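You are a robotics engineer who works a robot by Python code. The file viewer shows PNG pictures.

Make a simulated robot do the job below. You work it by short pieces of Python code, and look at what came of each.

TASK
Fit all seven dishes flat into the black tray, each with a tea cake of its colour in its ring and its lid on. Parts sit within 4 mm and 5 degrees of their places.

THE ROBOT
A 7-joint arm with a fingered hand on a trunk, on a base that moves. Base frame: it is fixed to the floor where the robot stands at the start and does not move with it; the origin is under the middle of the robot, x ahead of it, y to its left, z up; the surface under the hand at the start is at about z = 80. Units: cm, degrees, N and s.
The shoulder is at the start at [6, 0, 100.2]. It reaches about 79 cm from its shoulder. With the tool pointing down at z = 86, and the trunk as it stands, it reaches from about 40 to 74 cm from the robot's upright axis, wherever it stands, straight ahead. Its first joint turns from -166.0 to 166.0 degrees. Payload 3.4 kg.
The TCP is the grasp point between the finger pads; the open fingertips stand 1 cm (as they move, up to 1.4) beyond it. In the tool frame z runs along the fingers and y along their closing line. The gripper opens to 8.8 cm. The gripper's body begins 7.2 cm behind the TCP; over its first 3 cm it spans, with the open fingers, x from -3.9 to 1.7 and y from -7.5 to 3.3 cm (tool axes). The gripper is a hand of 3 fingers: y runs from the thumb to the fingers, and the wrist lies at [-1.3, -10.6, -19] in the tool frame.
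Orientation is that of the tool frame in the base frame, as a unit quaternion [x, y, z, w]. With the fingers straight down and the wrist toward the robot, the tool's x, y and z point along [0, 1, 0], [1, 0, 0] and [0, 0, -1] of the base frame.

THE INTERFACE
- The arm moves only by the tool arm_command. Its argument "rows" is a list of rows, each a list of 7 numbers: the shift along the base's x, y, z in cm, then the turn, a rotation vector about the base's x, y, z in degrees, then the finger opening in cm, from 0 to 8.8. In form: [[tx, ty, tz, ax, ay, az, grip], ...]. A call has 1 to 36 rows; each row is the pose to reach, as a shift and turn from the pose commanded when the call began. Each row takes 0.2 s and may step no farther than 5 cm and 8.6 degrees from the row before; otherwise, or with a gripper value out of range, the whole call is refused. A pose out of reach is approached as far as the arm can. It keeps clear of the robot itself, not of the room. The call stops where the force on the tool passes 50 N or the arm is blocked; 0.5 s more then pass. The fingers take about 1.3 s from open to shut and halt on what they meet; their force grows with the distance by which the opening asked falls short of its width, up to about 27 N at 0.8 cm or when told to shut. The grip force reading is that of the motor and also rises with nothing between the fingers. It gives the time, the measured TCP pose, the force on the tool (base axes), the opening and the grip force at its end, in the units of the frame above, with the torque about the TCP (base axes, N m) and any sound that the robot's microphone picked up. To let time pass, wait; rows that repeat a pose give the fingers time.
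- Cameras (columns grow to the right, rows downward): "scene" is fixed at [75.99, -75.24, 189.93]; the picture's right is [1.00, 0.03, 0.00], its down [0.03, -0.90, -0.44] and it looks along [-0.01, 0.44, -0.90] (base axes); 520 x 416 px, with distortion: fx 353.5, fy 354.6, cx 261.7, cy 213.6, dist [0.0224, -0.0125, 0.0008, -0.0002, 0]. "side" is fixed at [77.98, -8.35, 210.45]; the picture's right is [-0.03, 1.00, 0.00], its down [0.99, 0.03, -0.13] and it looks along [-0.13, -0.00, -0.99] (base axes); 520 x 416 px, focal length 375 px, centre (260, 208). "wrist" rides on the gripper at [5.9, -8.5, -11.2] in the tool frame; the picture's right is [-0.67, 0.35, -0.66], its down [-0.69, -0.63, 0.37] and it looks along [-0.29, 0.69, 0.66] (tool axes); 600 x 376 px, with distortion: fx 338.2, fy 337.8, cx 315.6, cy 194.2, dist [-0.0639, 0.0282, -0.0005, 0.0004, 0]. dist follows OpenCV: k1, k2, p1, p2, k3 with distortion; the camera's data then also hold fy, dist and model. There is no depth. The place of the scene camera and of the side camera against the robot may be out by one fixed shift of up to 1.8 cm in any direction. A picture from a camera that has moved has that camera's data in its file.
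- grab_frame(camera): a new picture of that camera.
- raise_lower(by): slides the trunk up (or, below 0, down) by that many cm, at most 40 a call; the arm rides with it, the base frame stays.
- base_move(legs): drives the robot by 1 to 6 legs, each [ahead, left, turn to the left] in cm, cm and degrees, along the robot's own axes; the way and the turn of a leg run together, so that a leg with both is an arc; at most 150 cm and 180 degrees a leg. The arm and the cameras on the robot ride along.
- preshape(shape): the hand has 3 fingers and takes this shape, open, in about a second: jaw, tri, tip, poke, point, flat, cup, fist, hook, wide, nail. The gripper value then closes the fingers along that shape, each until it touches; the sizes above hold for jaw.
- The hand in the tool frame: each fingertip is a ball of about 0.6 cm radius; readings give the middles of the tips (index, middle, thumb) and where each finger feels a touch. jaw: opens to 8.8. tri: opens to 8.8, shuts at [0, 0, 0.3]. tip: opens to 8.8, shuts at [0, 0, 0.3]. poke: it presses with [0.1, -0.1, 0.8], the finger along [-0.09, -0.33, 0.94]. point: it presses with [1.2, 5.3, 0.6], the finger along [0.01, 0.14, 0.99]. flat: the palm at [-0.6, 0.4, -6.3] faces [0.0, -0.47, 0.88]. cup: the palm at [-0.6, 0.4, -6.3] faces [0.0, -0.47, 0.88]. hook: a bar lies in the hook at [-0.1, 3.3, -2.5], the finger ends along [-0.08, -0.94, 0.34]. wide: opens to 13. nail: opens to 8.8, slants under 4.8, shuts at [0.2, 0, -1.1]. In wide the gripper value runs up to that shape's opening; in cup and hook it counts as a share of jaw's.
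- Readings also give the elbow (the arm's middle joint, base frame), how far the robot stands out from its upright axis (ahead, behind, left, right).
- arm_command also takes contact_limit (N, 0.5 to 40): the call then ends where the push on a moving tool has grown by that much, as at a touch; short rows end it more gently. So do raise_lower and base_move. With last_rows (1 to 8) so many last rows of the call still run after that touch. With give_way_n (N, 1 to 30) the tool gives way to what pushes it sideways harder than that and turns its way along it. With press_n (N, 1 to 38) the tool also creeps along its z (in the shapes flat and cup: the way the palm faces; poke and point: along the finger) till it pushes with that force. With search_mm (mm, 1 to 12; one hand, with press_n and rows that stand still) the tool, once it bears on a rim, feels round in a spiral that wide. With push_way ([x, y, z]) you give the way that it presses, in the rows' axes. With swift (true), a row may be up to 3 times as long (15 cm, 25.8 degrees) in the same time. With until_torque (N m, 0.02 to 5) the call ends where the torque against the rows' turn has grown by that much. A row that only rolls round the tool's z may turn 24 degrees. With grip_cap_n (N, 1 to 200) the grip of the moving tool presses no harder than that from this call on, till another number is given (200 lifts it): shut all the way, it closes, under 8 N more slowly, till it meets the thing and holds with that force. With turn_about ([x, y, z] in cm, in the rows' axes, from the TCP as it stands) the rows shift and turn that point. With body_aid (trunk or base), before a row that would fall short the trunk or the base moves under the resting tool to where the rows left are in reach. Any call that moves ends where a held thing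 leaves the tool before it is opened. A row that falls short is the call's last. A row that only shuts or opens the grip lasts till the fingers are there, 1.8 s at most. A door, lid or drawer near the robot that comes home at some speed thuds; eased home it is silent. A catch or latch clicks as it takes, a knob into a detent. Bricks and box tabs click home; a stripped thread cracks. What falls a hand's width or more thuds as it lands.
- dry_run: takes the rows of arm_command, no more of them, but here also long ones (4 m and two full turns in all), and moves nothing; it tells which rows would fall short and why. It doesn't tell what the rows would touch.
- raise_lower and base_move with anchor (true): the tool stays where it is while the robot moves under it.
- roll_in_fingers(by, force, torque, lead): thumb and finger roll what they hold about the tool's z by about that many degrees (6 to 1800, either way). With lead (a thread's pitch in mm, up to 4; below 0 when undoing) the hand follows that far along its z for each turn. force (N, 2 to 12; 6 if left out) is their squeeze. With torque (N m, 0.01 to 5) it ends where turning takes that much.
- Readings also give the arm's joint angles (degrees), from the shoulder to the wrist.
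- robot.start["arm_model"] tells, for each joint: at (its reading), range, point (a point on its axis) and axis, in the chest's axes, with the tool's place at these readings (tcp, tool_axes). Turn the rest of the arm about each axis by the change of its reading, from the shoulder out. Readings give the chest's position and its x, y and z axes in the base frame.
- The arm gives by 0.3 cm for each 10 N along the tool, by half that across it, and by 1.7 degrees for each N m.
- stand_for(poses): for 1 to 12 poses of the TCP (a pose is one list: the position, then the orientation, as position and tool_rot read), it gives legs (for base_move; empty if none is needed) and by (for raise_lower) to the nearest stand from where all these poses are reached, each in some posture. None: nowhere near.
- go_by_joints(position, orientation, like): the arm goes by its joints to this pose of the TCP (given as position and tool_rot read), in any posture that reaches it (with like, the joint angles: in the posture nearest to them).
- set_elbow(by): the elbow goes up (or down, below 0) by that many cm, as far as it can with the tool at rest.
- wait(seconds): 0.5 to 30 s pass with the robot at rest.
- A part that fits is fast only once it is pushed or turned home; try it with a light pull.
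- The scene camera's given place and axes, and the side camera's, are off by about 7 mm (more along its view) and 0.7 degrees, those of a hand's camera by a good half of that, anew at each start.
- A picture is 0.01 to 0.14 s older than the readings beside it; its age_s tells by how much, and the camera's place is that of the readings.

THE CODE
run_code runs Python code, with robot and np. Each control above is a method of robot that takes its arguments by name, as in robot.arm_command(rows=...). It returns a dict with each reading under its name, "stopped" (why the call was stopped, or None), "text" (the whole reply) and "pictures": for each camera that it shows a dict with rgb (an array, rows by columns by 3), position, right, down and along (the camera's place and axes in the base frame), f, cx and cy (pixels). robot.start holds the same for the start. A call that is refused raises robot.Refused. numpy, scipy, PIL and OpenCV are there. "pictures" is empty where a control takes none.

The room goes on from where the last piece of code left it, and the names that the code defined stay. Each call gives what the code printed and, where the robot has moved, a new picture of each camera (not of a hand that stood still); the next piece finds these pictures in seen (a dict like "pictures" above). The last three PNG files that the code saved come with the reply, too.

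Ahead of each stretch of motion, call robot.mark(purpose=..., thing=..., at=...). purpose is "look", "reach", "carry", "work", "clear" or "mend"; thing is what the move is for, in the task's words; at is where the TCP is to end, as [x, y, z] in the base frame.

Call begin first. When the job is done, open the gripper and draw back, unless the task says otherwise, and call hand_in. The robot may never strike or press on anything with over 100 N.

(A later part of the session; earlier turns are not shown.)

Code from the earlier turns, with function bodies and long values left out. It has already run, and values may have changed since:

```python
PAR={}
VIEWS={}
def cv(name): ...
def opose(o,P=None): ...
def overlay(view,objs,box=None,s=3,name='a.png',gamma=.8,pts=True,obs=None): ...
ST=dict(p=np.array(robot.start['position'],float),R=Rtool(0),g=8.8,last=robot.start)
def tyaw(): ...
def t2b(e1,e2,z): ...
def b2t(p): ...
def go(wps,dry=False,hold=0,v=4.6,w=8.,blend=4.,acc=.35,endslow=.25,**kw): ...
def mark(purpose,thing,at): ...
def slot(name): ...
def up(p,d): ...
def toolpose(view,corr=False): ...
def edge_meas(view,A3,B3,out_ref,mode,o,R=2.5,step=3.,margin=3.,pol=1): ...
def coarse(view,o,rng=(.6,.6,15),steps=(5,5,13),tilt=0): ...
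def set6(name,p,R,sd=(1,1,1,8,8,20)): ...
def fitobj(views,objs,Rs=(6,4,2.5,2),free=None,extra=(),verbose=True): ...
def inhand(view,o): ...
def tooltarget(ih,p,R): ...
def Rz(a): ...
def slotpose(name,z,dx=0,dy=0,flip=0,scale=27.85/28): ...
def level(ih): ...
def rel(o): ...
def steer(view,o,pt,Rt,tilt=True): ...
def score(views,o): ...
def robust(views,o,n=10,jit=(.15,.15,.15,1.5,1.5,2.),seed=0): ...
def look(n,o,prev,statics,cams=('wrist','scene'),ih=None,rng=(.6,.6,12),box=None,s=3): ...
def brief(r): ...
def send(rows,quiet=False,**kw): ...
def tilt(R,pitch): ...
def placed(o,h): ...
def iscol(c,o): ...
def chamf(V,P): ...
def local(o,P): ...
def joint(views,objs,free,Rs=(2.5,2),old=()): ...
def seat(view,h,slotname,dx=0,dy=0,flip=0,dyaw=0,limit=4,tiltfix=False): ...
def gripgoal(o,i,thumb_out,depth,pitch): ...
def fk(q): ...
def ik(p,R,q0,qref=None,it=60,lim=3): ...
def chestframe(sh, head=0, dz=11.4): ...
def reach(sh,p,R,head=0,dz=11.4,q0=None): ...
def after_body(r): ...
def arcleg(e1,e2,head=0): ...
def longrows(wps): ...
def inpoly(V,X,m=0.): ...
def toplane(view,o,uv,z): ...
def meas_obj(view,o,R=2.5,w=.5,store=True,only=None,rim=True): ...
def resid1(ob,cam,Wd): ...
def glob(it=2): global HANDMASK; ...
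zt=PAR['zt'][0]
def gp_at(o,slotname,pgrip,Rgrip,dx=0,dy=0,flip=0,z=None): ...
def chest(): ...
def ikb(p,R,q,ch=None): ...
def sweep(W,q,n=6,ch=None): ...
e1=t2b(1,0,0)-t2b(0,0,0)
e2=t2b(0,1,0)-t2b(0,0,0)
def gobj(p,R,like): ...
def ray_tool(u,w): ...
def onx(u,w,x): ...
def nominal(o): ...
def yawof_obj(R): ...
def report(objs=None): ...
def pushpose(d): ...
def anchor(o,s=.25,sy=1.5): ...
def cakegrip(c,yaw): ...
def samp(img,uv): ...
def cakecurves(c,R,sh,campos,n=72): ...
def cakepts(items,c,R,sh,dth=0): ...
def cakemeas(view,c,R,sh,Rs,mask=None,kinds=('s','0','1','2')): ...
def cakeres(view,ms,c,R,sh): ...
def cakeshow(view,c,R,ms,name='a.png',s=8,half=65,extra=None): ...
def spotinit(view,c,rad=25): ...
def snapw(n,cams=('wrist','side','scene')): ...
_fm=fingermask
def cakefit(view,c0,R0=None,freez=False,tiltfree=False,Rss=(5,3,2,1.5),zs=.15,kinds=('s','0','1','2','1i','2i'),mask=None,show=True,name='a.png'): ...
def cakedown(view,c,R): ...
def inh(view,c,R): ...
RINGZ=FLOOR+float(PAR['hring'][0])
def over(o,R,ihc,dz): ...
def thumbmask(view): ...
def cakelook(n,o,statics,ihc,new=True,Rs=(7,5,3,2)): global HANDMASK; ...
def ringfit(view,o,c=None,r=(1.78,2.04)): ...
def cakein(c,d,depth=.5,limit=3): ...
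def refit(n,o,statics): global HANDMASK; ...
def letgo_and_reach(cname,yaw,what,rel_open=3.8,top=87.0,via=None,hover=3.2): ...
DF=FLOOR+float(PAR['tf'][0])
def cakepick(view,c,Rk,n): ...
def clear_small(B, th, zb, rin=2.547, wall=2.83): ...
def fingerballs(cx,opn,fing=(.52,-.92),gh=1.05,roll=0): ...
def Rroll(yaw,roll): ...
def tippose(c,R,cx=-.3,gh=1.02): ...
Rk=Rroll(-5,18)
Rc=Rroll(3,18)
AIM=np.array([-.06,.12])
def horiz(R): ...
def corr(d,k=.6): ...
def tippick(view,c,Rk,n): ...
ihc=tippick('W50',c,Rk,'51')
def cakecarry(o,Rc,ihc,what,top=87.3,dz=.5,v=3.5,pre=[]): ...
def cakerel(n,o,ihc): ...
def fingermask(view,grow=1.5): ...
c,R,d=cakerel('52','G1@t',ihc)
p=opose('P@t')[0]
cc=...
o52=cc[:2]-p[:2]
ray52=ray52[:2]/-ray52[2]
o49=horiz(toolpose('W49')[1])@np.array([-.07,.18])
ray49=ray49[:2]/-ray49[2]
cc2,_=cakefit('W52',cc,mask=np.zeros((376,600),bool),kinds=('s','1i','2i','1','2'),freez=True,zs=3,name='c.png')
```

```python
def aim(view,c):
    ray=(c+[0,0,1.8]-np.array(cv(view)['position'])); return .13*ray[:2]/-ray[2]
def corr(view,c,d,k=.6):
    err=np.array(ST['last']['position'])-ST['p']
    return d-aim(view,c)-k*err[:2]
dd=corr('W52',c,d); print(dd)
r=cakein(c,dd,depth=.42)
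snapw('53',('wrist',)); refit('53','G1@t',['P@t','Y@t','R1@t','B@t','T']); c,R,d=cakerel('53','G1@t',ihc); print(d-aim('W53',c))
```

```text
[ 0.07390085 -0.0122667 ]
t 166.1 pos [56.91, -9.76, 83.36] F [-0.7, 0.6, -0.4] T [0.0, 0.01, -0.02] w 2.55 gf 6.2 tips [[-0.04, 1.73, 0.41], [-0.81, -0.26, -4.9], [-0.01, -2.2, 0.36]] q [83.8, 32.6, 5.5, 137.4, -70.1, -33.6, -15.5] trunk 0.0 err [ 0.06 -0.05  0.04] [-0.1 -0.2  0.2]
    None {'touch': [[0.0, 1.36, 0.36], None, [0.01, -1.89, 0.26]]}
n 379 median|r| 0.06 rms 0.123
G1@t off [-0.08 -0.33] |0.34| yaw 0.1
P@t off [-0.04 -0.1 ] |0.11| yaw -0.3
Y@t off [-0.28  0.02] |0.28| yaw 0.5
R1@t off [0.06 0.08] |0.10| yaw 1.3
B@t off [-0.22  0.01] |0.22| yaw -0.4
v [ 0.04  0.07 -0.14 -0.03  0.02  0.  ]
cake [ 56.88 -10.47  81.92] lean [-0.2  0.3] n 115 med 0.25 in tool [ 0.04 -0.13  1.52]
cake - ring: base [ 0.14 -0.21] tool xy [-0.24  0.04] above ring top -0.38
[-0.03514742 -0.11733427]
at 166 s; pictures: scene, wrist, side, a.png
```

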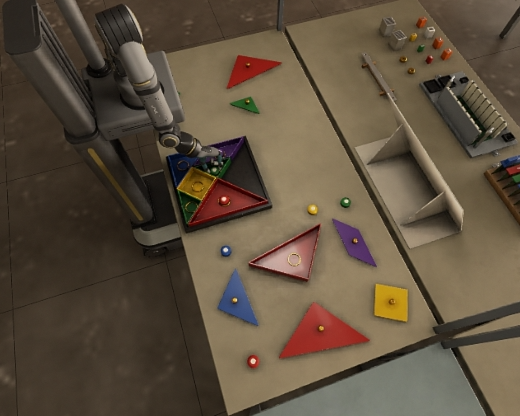

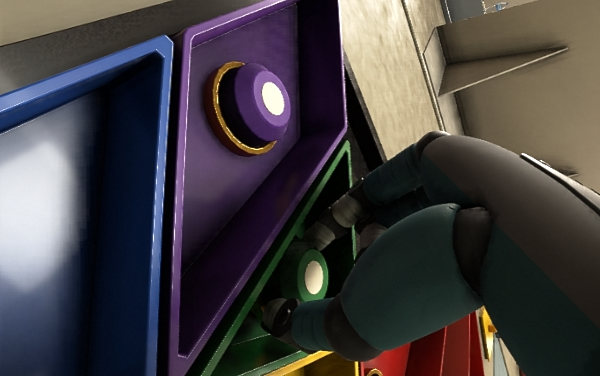

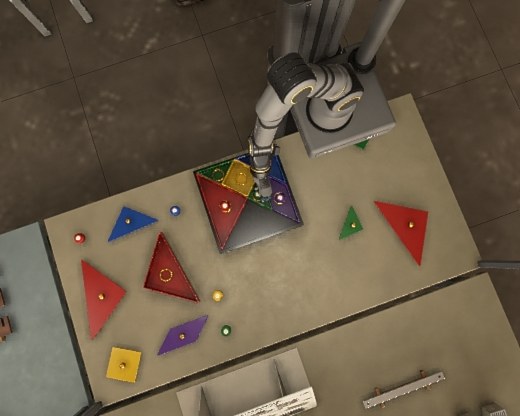

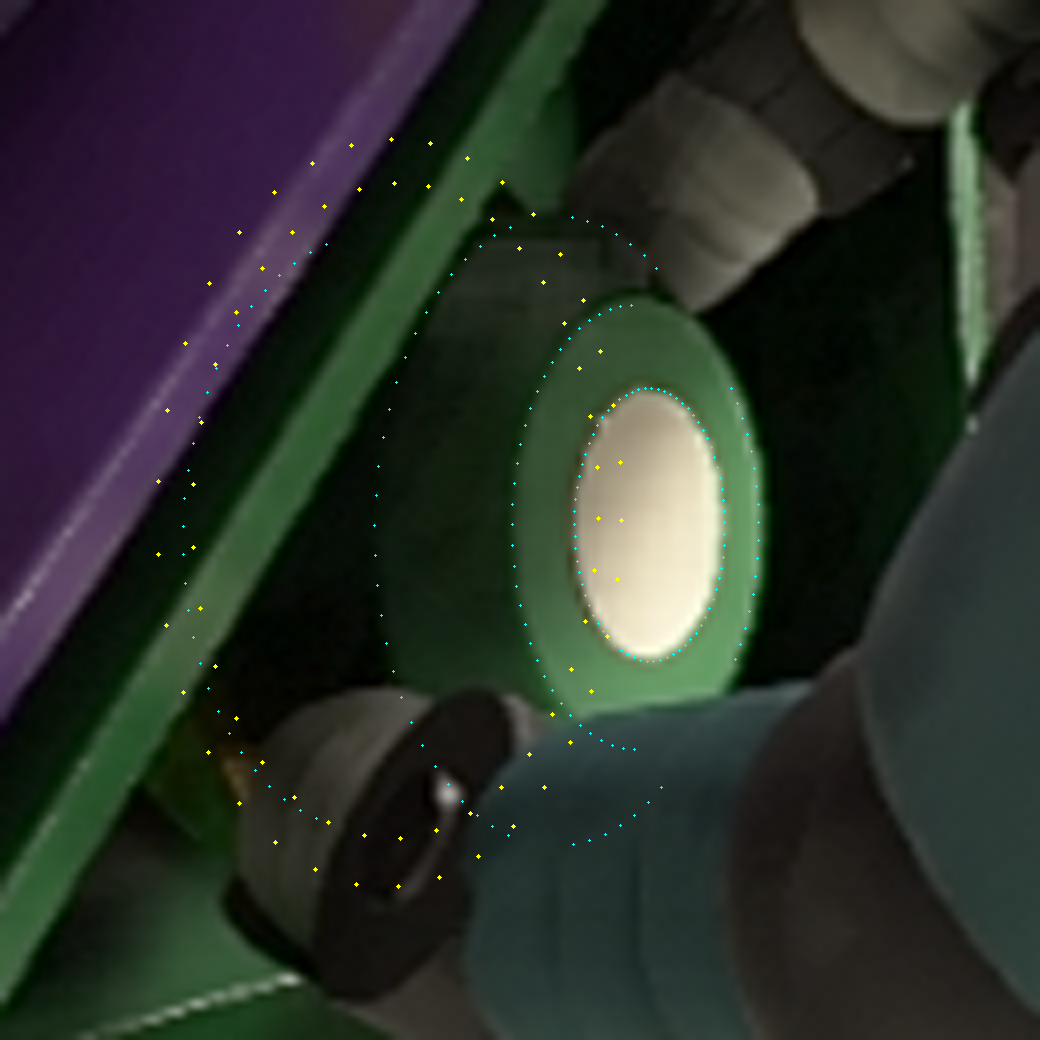

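```python
Rk=Rroll(-45,0); pk=tippose(np.r_[PAR['cB'],zt],Rk,cx=0)
Rc=Rroll(35,0); pin=tippose(np.r_[opose('B@t')[0][:2],DF],Rc,cx=0)
p0,R0=ST['p'].copy(),ST['R'].copy()
W=[(np.r_[p0[:2],87.3],R0,3.3,1.2),(np.r_[pk[:2],87.0]+3*e2,Rk,5.0,2.0),(up(pk,3.3),Rk,5.0)]
t=robot.dry_run(rows=longrows([w[:3] for w in W]+[(pk,Rk,5.),(up(pk,6),Rk,5.),(up(pin,5),Rc,5.),(pin,Rc,5.)]))['text']; print(t)
mark('clear','green tea cake',up(p0,4))
r=send([list(np.r_[-.08*R0[:,1],0,0,0,3.3])])
snapw('54',('wrist',)); PAR['v_W54'][:]=PAR['v_W53']; p=opose('G1@t')[0]
cc,RR=cakefit('W54',spotinit('W54',np.r_[p[:2],DF],10),mask=thumbmask('W54'),kinds=('s','1i','2i','1','2'),name='c.png',tiltfree=True); print('seated offset',(cc[:2]-p[:2]-aim('W54',cc)).round(2))
if 'every row' in t:
    mark('reach','blue tea cake',pk)
    r=go(W,v=4,hold=1)
    snapw('55',('wrist','side')); c,R=cakefit('W55',spotinit('W55',np.r_[PAR['cB'],zt]),mask=thumbmask('W55')); print(c[:2]-PAR['cB'])
```

```text
every row is in reach
fingertips at the last pose, as now bent (base frame): [[46.2, -6.7, 82.5], [45.7, -8.7, 87.8], [44.0, -10.1, 82.6]]
t 167.5 pos [56.74, -9.67, 83.39] F [-0.5, 0.6, 0.1] T [0.02, -0.01, 0.03] w 3.06 gf 0.1 tips [[-0.01, 2.29, 0.43], [-0.69, -0.29, -4.11], [-0.01, -2.4, 0.36]] q [83.9, 32.6, 5.4, 137.4, -70.1, -33.7, -15.6] trunk 0.0 err [-0.04  0.07  0.07] [-0.1 -0.2  0.2]
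cake [ 57.12 -10.43  81.62] lean [-2.2  0.7] n 134 med 0.29 in tool [-0.01  0.27  1.96]
seated offset [ 0.21 -0.09]
t 170.5 pos [63.43, -38.83, 84.8] F [-0.1, 0.7, 0.2] T [0.02, -0.04, -0.02] w 5.23 gf 0.1 tips [[-0.02, 3.13, 0.44], [-0.77, -0.32, -3.97], [-0.06, -3.18, 0.32]] q [77.4, 67.0, -16.8, 60.1, -114.7, -39.6, 97.4] trunk 0.0 err [ 0.05 -0.22  0.1 ] [ 0.3 -0.1  0.3]
cake [ 63.21 -38.69  80.08] lean [0. 0.] n 205 med 0.19 in tool [ 0.07 -0.2   4.6 ]
[-0.17155205 -0.07705565]
at 170 s; pictures: scene, wrist, side, c.png, a.png
```

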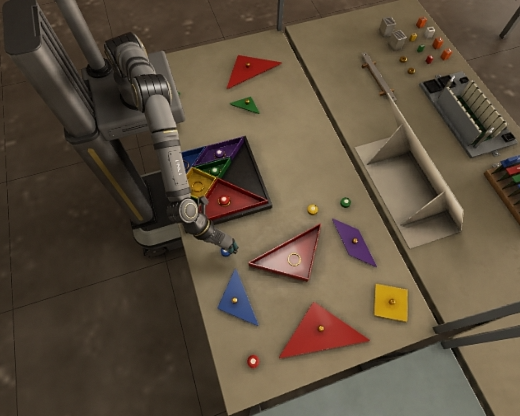

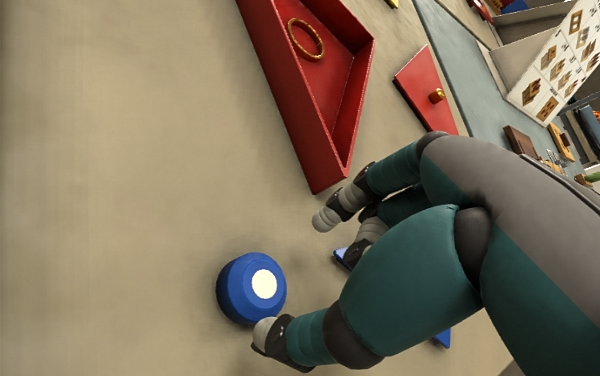

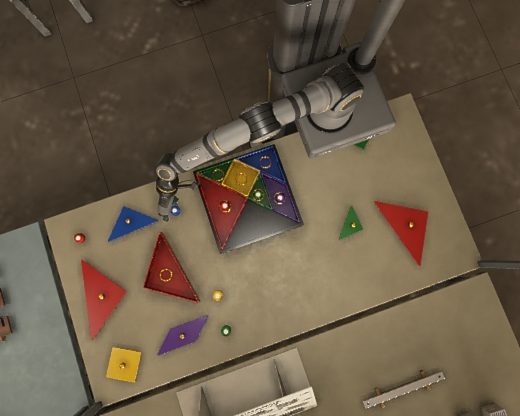

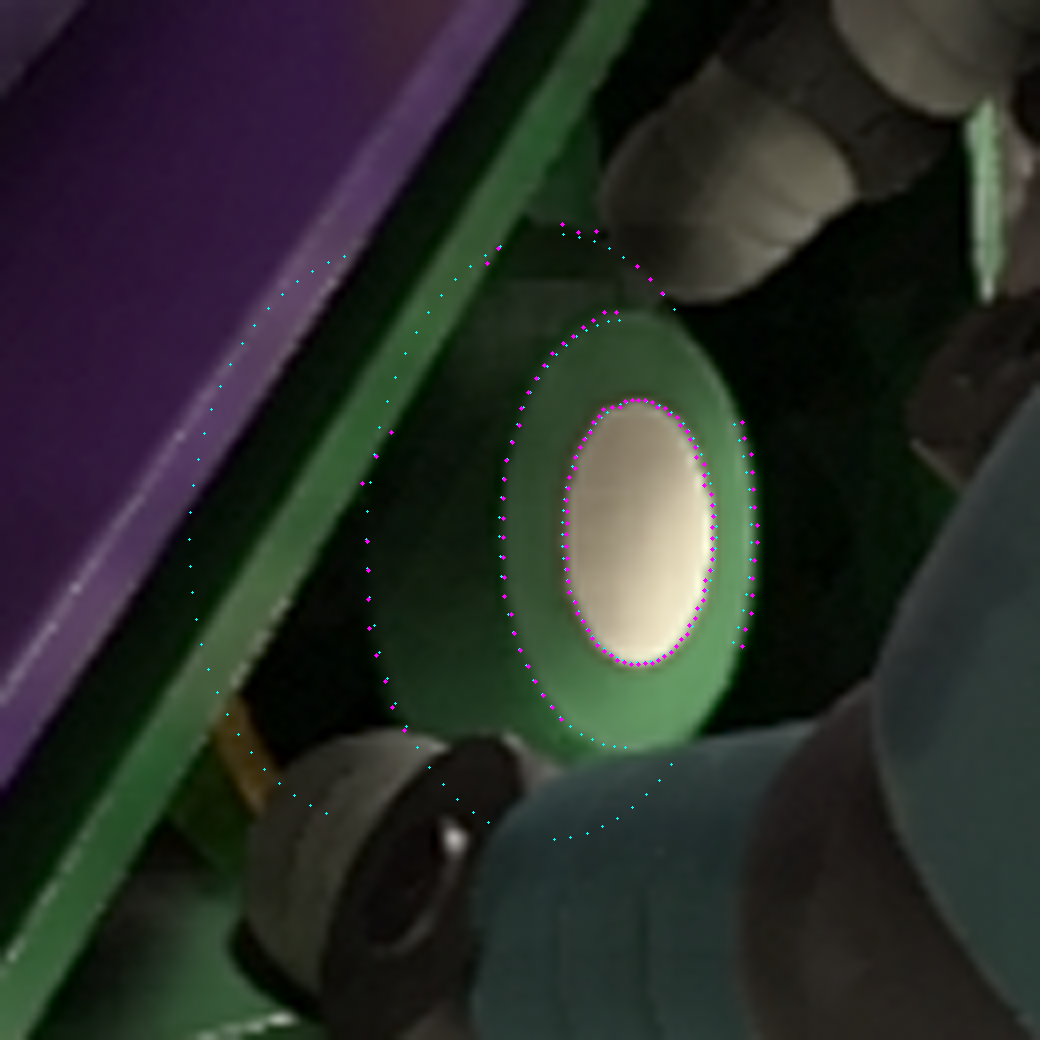

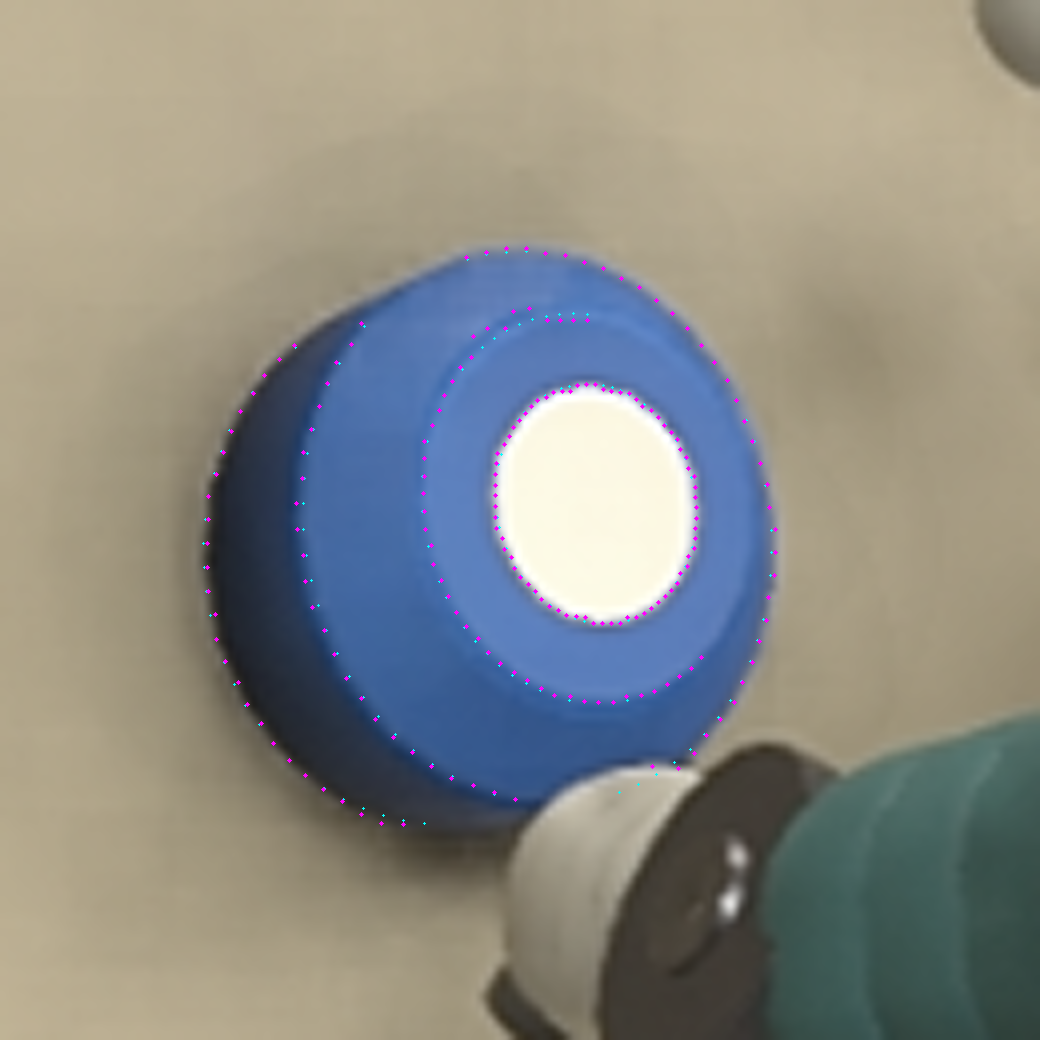

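```python
def tippick(view,c,Rk,n,cx=-.3):
    tp,_=toolpose(view,True); ct=c.copy(); ct[:2]-=aim(view,c); err=np.array(ST['last']['position'])-ST['p']
    pk=ST['p']+tippose(ct,Rk,cx=cx,gh=.98)-tp+.6*err
    r=go([(pk,Rk,5.0)],v=1.8,contact_limit=5); assert not r['stopped']
    r=send([[0,0,0,0,0,0,2.0]]*2,grip_cap_n=6)
    snapw(n,('wrist',)); w='W'+n
    c2,R2_=cakefit(w,spotinit(w,c,14),freez=False,tiltfree=True,mask=thumbmask(w),name='c.png')
    return inh(w,c2,R2_)
ihc=tippick('W55',c,Rk,'56',cx=0)
r=cakecarry('B@t',Rc,ihc,'blue tea cake',v=3.5)
snapw('57',('wrist',)); refit('57','B@t',['P@t','Y@t','T']); c,R,d=cakerel('57','B@t',ihc); print(d-aim('W57',c))
overlay('W57',['P@t','B@t','Y@t','T'],None,2,'b.png',.7)
```

```text
t 172.5 pos [63.18, -38.56, 81.63] F [-0.2, -0.1, -0.9] T [0.03, -0.01, -0.01] w 5.23 gf 0.2 tips [[-0.02, 3.13, 0.44], [-0.77, -0.32, -3.97], [-0.06, -3.18, 0.32]] q [79.5, 70.5, -12.9, 59.2, -114.7, -36.4, 94.4] trunk 0.0 err [-0.02 -0.07  0.19] [0.3 0.  0.3]
t 173.8 pos [63.14, -38.59, 81.61] F [0.12, 0.06, -0.32] T [0.03, -0.03, 0.02] w 2.93 gf 5.8 tips [[0.01, 2.07, 0.33], [-0.64, -0.35, -4.49], [0.08, -2.03, 0.21]] q [79.6, 70.6, -13.0, 59.1, -114.8, -36.4, 94.4] trunk 0.0 err [-0.06 -0.1   0.17] [0.3 0.  0.3]
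    None {'touch': [[0.02, 1.71, 0.31], None, [-0.04, -1.68, 0.19]]}
cake [ 63.26 -38.71  80.08] lean [ 0.1 -0.2] n 150 med 0.24 in tool [-0.08  0.1   1.25]
every row is in reach
t 177.3 pos [45.18, -8.22, 83.89] F [0.12, -0.18, -0.63] T [-0.01, -0.01, -0.02] w 2.75 gf 5.8 tips [[0.01, 2.07, 0.33], [-0.69, -0.12, -5.04], [-0.01, -2.25, 0.33]] q [88.3, 34.4, -5.6, 127.1, -139.1, -52.0, 16.5] trunk 0.0 err [-0.04 -0.1  -0.15] [-0.2  0.3 -0. ]
    None {'touch': [[-0.1, 1.55, 0.36], None, [0.01, -1.69, 0.36]]}
n 175 median|r| 0.068 rms 0.196
B@t off [-0.17 -0.08] |0.19| yaw -0.1
P@t off [-0.04 -0.1 ] |0.11| yaw -0.3
Y@t off [-0.2 -0.1] |0.22| yaw 0.1
v [ 0.09  0.11 -0.07 -0.03 -0.03  0.02]
cake [45.27 -8.4  82.62] lean [ 1.8 -1.3] n 136 med 0.19 in tool [-0.02 -0.01  1.25]
cake - ring: base [-0.04 -0.18] tool xy [-0.07 -0.17] above ring top 0.33
[-0.15483235 -0.22169466]
at 177 s; pictures: scene, wrist, side, c.png, a.png, b.png
```

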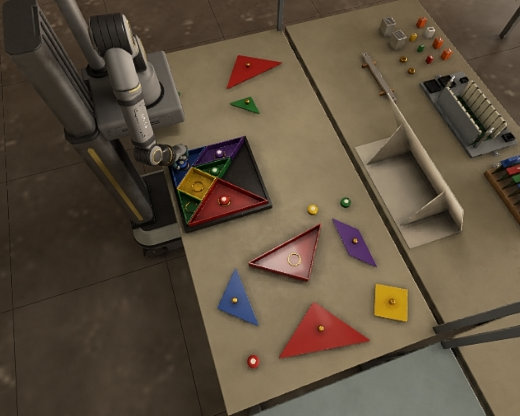

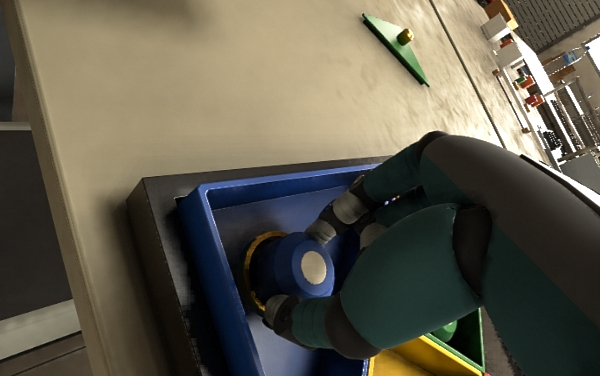

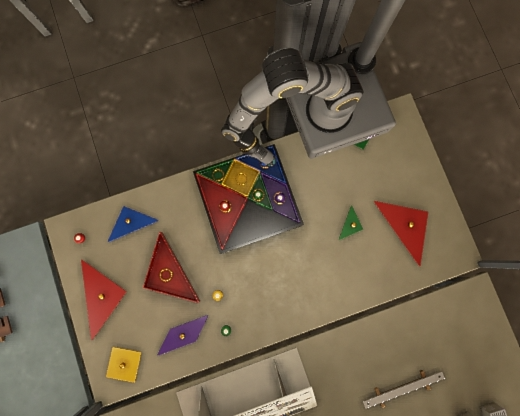

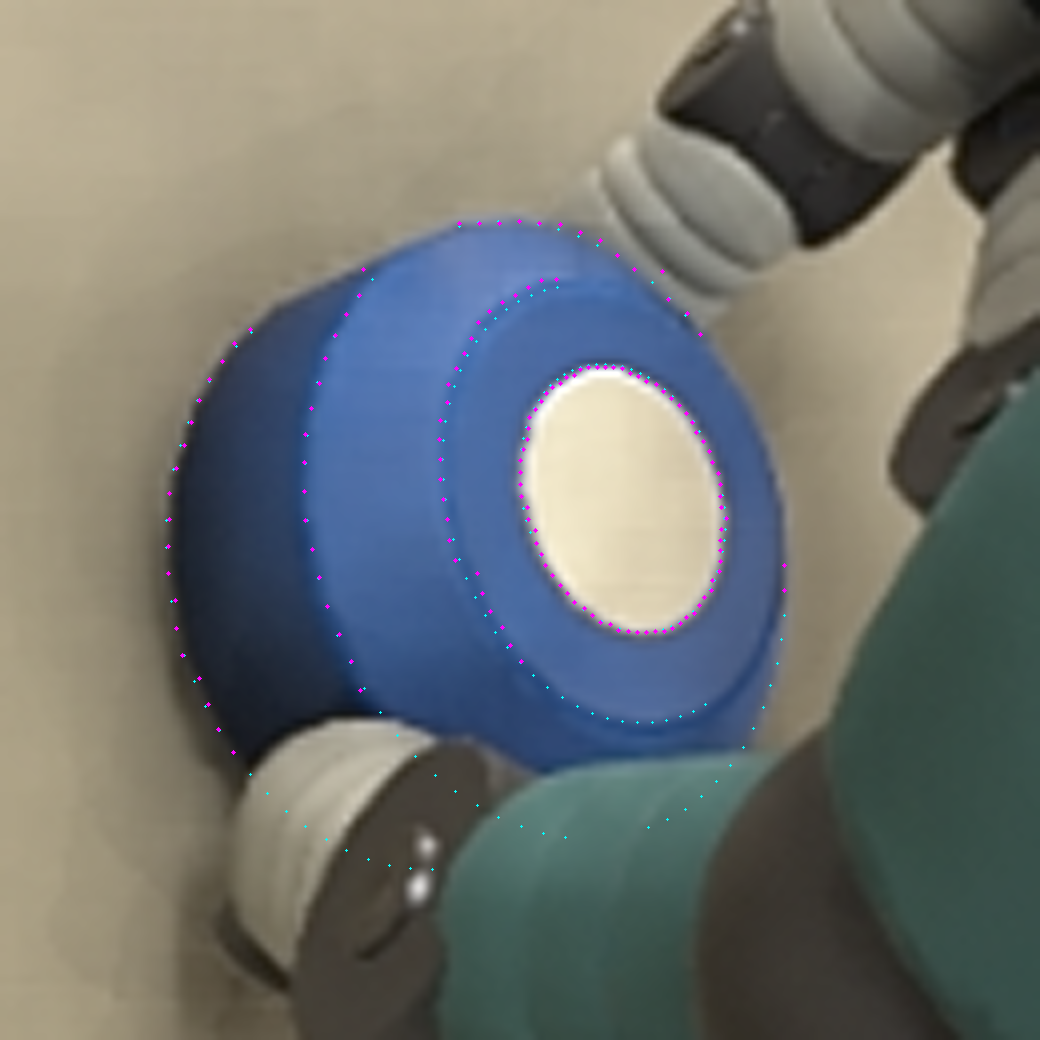

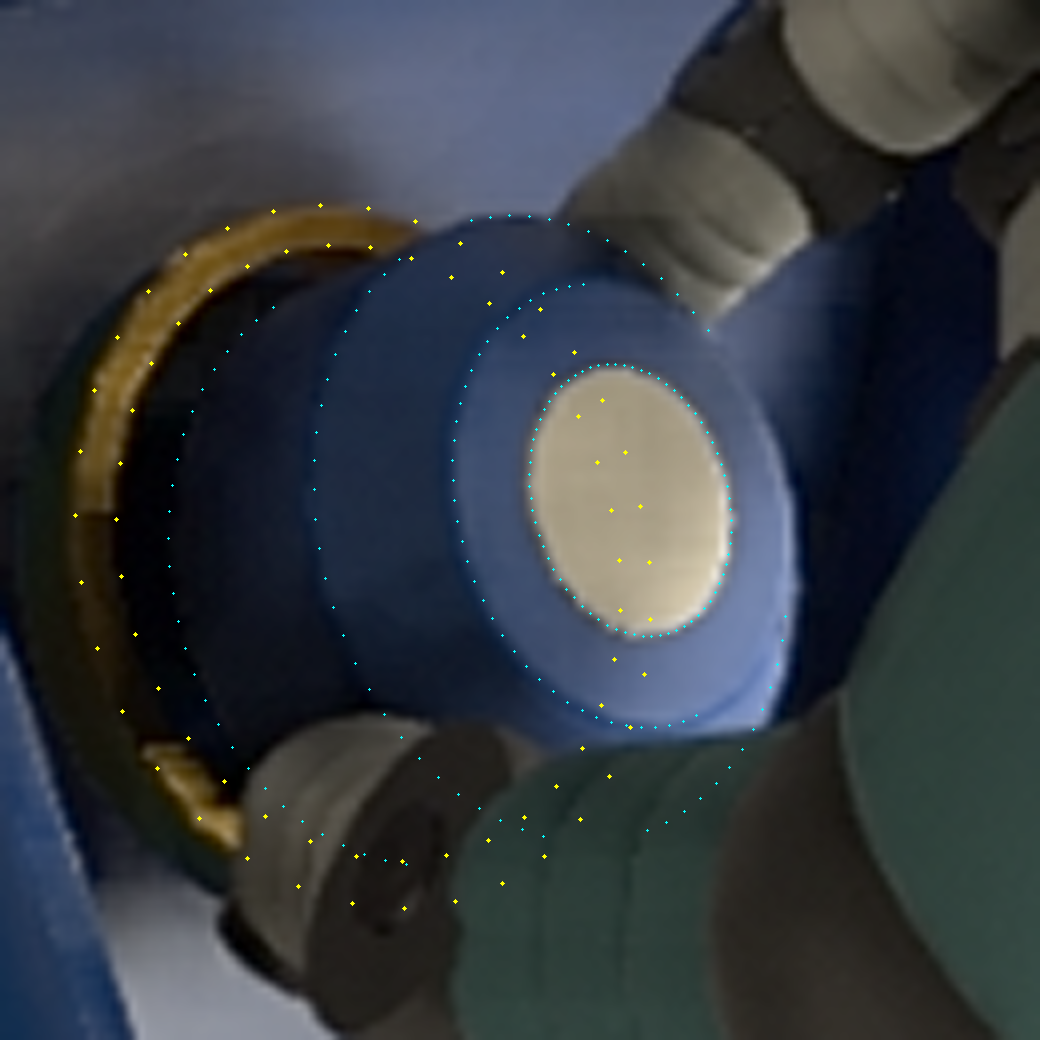

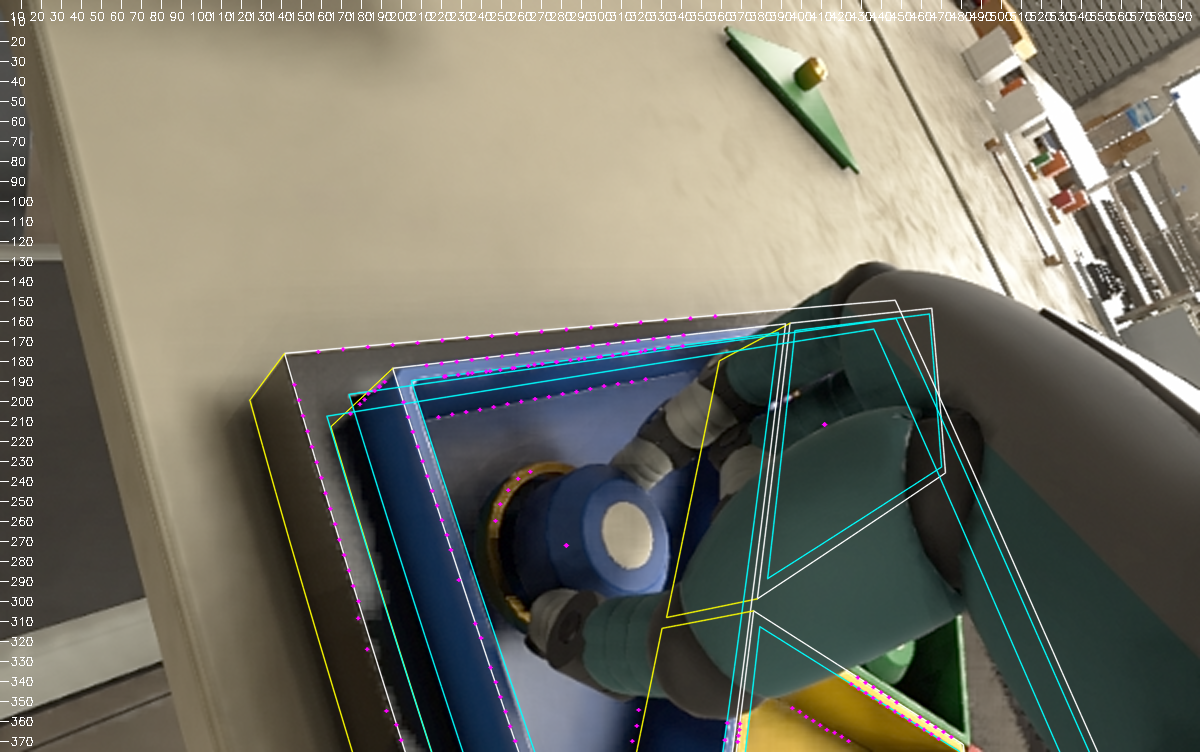

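```python
err=np.array(ST['last']['position'])-ST['p']
dd=d-aim('W57',c)*.6-.6*err[:2]; print(dd)
r=cakein(c,dd,depth=.42)
snapw('58',('wrist',)); refit('58','B@t',['P@t','Y@t','T']); c,R,d=cakerel('58','B@t',ihc); print(d-aim('W58',c))
```

```text
[-0.08354532 -0.14596182]
t 178.7 pos [45.24, -7.93, 83.3] F [0.0, -0.3, -0.6] T [0.04, 0.02, 0.01] w 2.75 gf 5.5 tips [[0.01, 2.07, 0.33], [-0.69, -0.12, -5.04], [-0.01, -2.25, 0.33]] q [88.3, 35.4, -5.3, 127.1, -138.3, -51.1, 15.8] trunk 0.0 err [-0.07  0.04  0.01] [-0.2  0.3 -0. ]
    None {'touch': [[-0.01, 1.63, 0.25], None, [0.0, -1.71, 0.28]]}
n 172 median|r| 0.066 rms 0.172
B@t off [-0.16 -0.08] |0.18| yaw -0.1
P@t off [-0.04 -0.1 ] |0.11| yaw -0.3
Y@t off [-0.17 -0.12] |0.21| yaw 0.2
v [ 0.17  0.12 -0.08  0.01 -0.   -0.05]
cake [45.36 -8.23 82.08] lean [ 1.4 -1.2] n 138 med 0.19 in tool [-0.03 -0.    1.25]
cake - ring: base [ 0.05 -0.01] tool xy [-0.04  0.02] above ring top -0.21
[-0.06773737 -0.04768676]
at 179 s; pictures: scene, wrist, side, a.png
```

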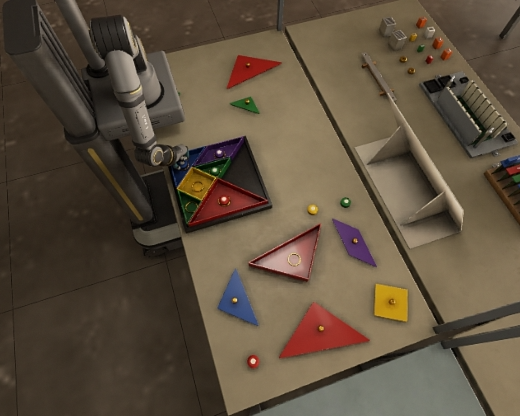

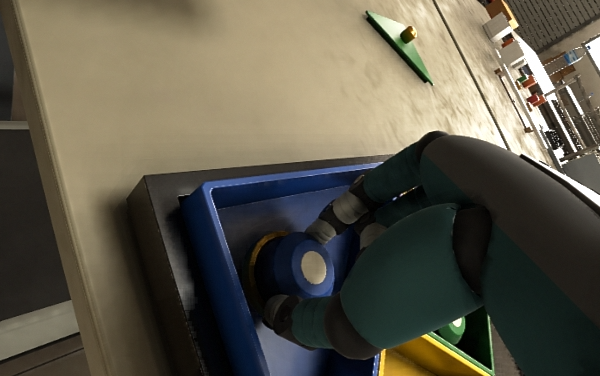

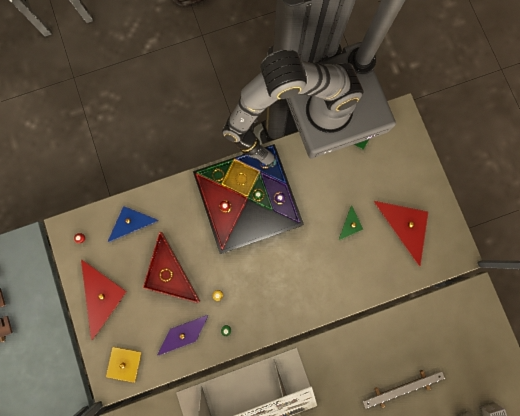

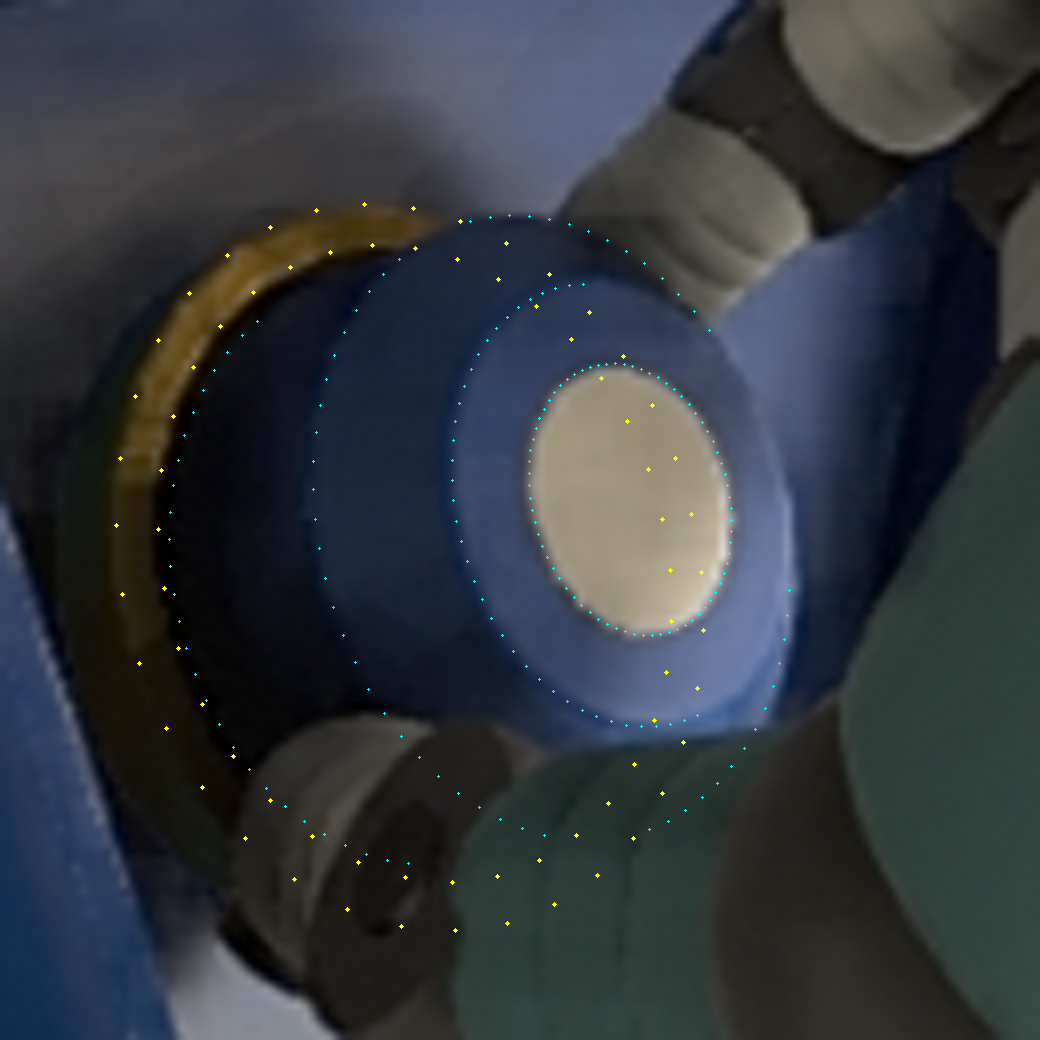

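```python
def chestat(a1,a2,head=0): return t2b(a1,a2,111.5),Rz(tyaw()+head)
RNG=np.array(robot.start['arm_model']['range'])
def anyik(p,R,ch,n=30,seed=0):
    rs=np.random.RandomState(seed); out=[]
    for i in range(n):
        q0=np.array([rs.uniform(-100,100),rs.uniform(10,70),rs.uniform(-40,40),rs.uniform(50,130),rs.uniform(-150,150),rs.uniform(-60,60),rs.uniform(-150,150)])
        q,e=ikb(p,R,q0,ch)
        if e<.1: out.append((round(min((q-RNG[:,0]).min(),(RNG[:,1]-q).min())),q.round().astype(int).tolist()))
    out.sort(reverse=True); return out
pG=opose('G2@t')[0]
for st in [(-27,-36,0),(-26,-36,-20),(-35,18,0),(-35,24,0)]:
    ch=chestat(*st); print('stand',st)
    for yaw,roll,cx in ((93,18,-.3),(-93,-18,.3)):
        R=Rroll(yaw,roll); o=anyik(tippose(np.r_[pG[:2],DF],R,cx),R,ch,16); print('  place',yaw,len(o),o[:3])
```

```text
stand (-27, -36, 0)
  place 93 0 []
  place -93 11 [(31, [-49, 62, 45, 101, 129, -84, 40]), (31, [-52, 60, 40, 101, 133, -82, 38]), (30, [-48, 63, 45, 101, 128, -85, 41])]
stand (-26, -36, -20)
  place 93 0 []
  place -93 12 [(26, [-69, 67, 48, 95, 127, -89, 41]), (26, [-79, 59, 35, 95, -42, 82, -146]), (25, [-68, 69, 50, 95, 125, -90, 42])]
stand (-35, 18, 0)
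  place 93 9 [(33, [32, 57, -43, 108, -121, -82, -30]), (29, [127, 89, 72, 108, 128, -77, 50]), (28, [48, 48, -23, 108, -136, -71, -21])]
  place -93 0 []
stand (-35, 24, 0)
  place 93 8 [(27, [121, 91, 74, 91, 129, -84, 43]), (27, [53, 56, -25, 91, -137, -79, -18]), (27, [40, 63, -42, 91, -123, -88, -25])]
  place -93 10 [(4, [121, 57, 52, 143, 28, -52, -29]), (4, [69, 34, 7, 143, 14, -38, 21]), (4, [66, 34, 5, 143, 13, -37, 23])]
at 179 s; pictures: none, as the robot has not moved
```

```python
p0,R0=ST['p'].copy(),ST['R'].copy()
mark('clear','blue tea cake',up(p0,5))
r=send([[0,0,0,0,0,0,3.7]])
snapw('59',('wrist',)); PAR['v_W59'][:]=PAR['v_W58']; p=opose('B@t')[0]
cc,RR=cakefit('W59',spotinit('W59',np.r_[p[:2],DF],10),mask=thumbmask('W59'),kinds=('s','1i','2i','1','2'),name='c.png',tiltfree=True); print('seated offset',(cc[:2]-p[:2]-aim('W59',cc)).round(2))
Rk=Rroll(5,0); pk=tippose(np.r_[PAR['cY'],zt],Rk,cx=0)
leg=arcleg(-27,-35.8,0); print(leg)
b=ST['last']['robot x, y, heading']; shift=t2b(-27,-35.0,0)[:2]-np.array(b[:2])
pd=np.r_[pk[:2]-shift,91.]-3*e1; print(b2t(pd[:2]))
W=[(np.r_[p0[:2],88.5],R0,3.7,2),(t2b(5,14,91),Rroll(25,0),5.,8),(pd,Rk,5.)]
go(W,dry=True)
```

```text
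t 180.3 pos [45.23, -7.93, 83.31] F [-0.15, 0.04, -0.16] T [0.03, -0.01, -0.01] w 3.54 gf 0.1 tips [[0.02, 2.46, 0.39], [-0.73, -0.28, -4.05], [-0.04, -2.67, 0.27]] q [88.3, 35.4, -5.3, 127.1, -138.3, -51.1, 15.8] trunk 0.0 err [-0.08  0.04  0.02] [-0.2  0.3 -0. ]
cake [45.56 -8.19 81.62] lean [-1.2  0.2] n 164 med 0.24 in tool [-0.17  0.15  1.71]
seated offset [ 0.13 -0.01]
[-5.0, -69.35, -0.42]
[29.58315403 48.41607822]
17 every row is in reach
at 180 s; pictures: scene, wrist, side, c.png
```

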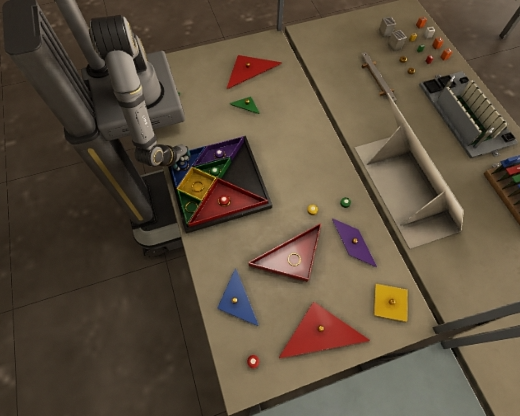

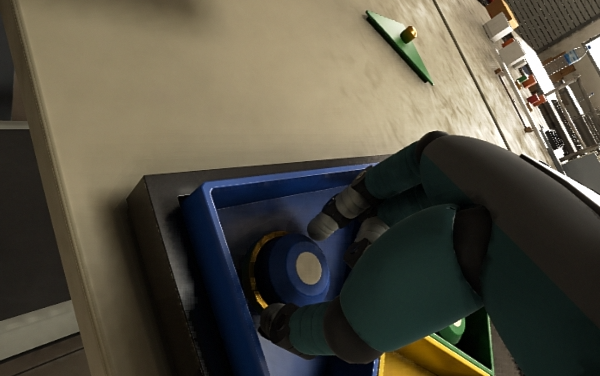

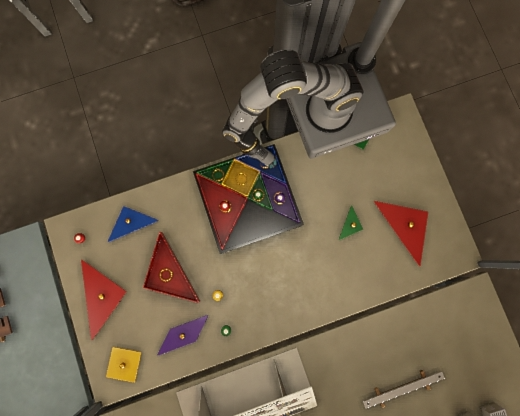

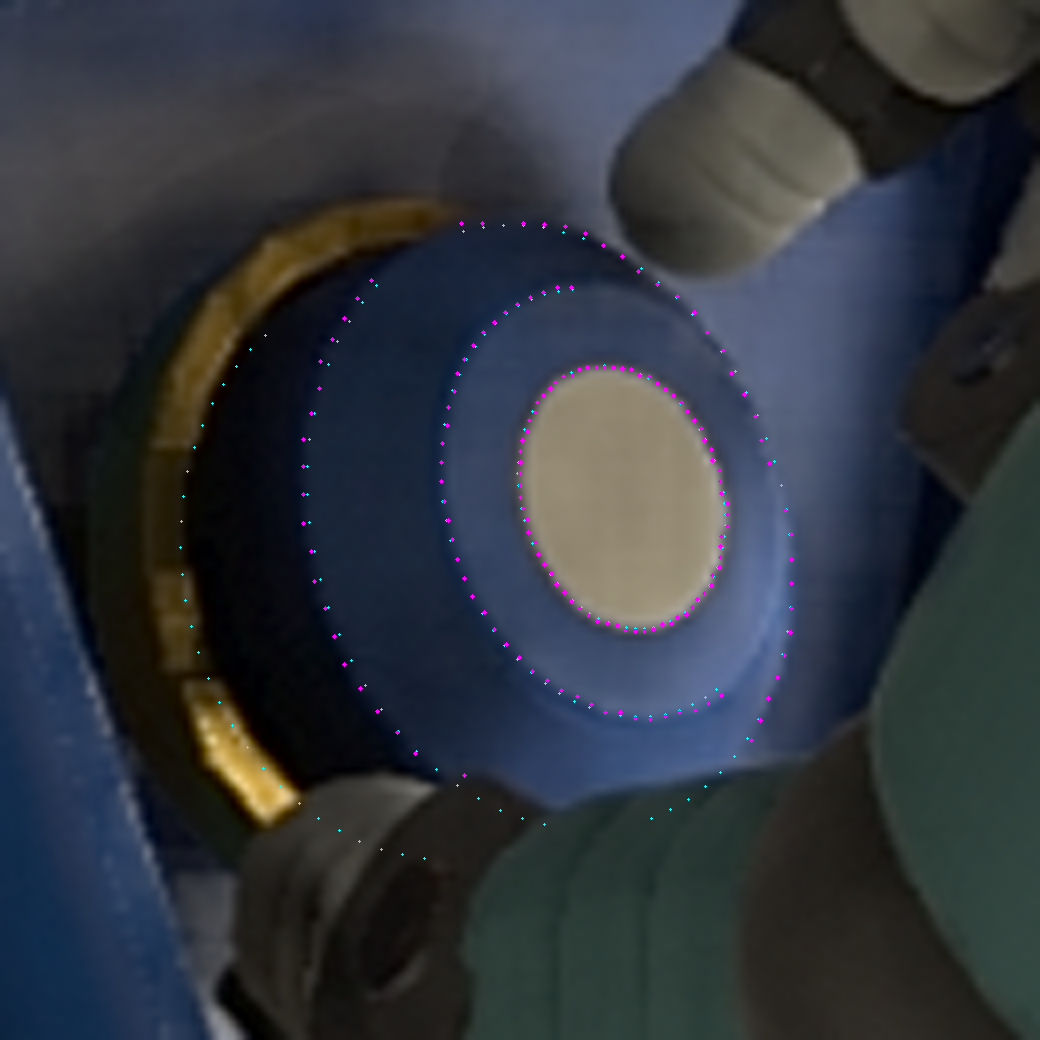

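```python
mark('reach','yellow tea cake',pk)
r=go(W,v=4.4)
r=robot.base_move(legs=[leg]); after_body(r); print(r['stopped'])
snapw('60')
```

```text
t 184.9 pos [68.55, 42.15, 90.81] F [0.6, -0.5, -0.2] T [0.03, -0.01, 0.0] w 5.08 gf 0.2 tips [[-0.01, 3.11, 0.45], [-0.7, -0.36, -3.88], [0.04, -3.08, 0.33]] q [-39.6, 32.3, -22.8, 112.5, 15.2, 1.8, 4.4] trunk 0.0 err [ 0.19  0.07 -0.19] [ 0.   0.  -0.1]
t 188.8 pos [89.57, -24.93, 90.8] F [-0.1, 0.1, -0.1] T [0.0, -0.03, 0.0] w 5.08 gf 0.1 tips [[-0.01, 3.11, 0.45], [-0.7, -0.36, -3.88], [0.04, -3.08, 0.33]] q [-39.4, 32.3, -22.7, 112.5, 15.2, 1.8, 4.3] trunk 0.0 err [0. 0. 0.] [0. 0. 0.]
   base [46.43, -57.65, 21.5] tray axes [-26.7 -36.8] 0.4 stands out [56.4, 26.5, 27.0, 27.9] chest [46.52, -57.53, 111.69]
None
at 189 s; pictures: scene, wrist, side
```

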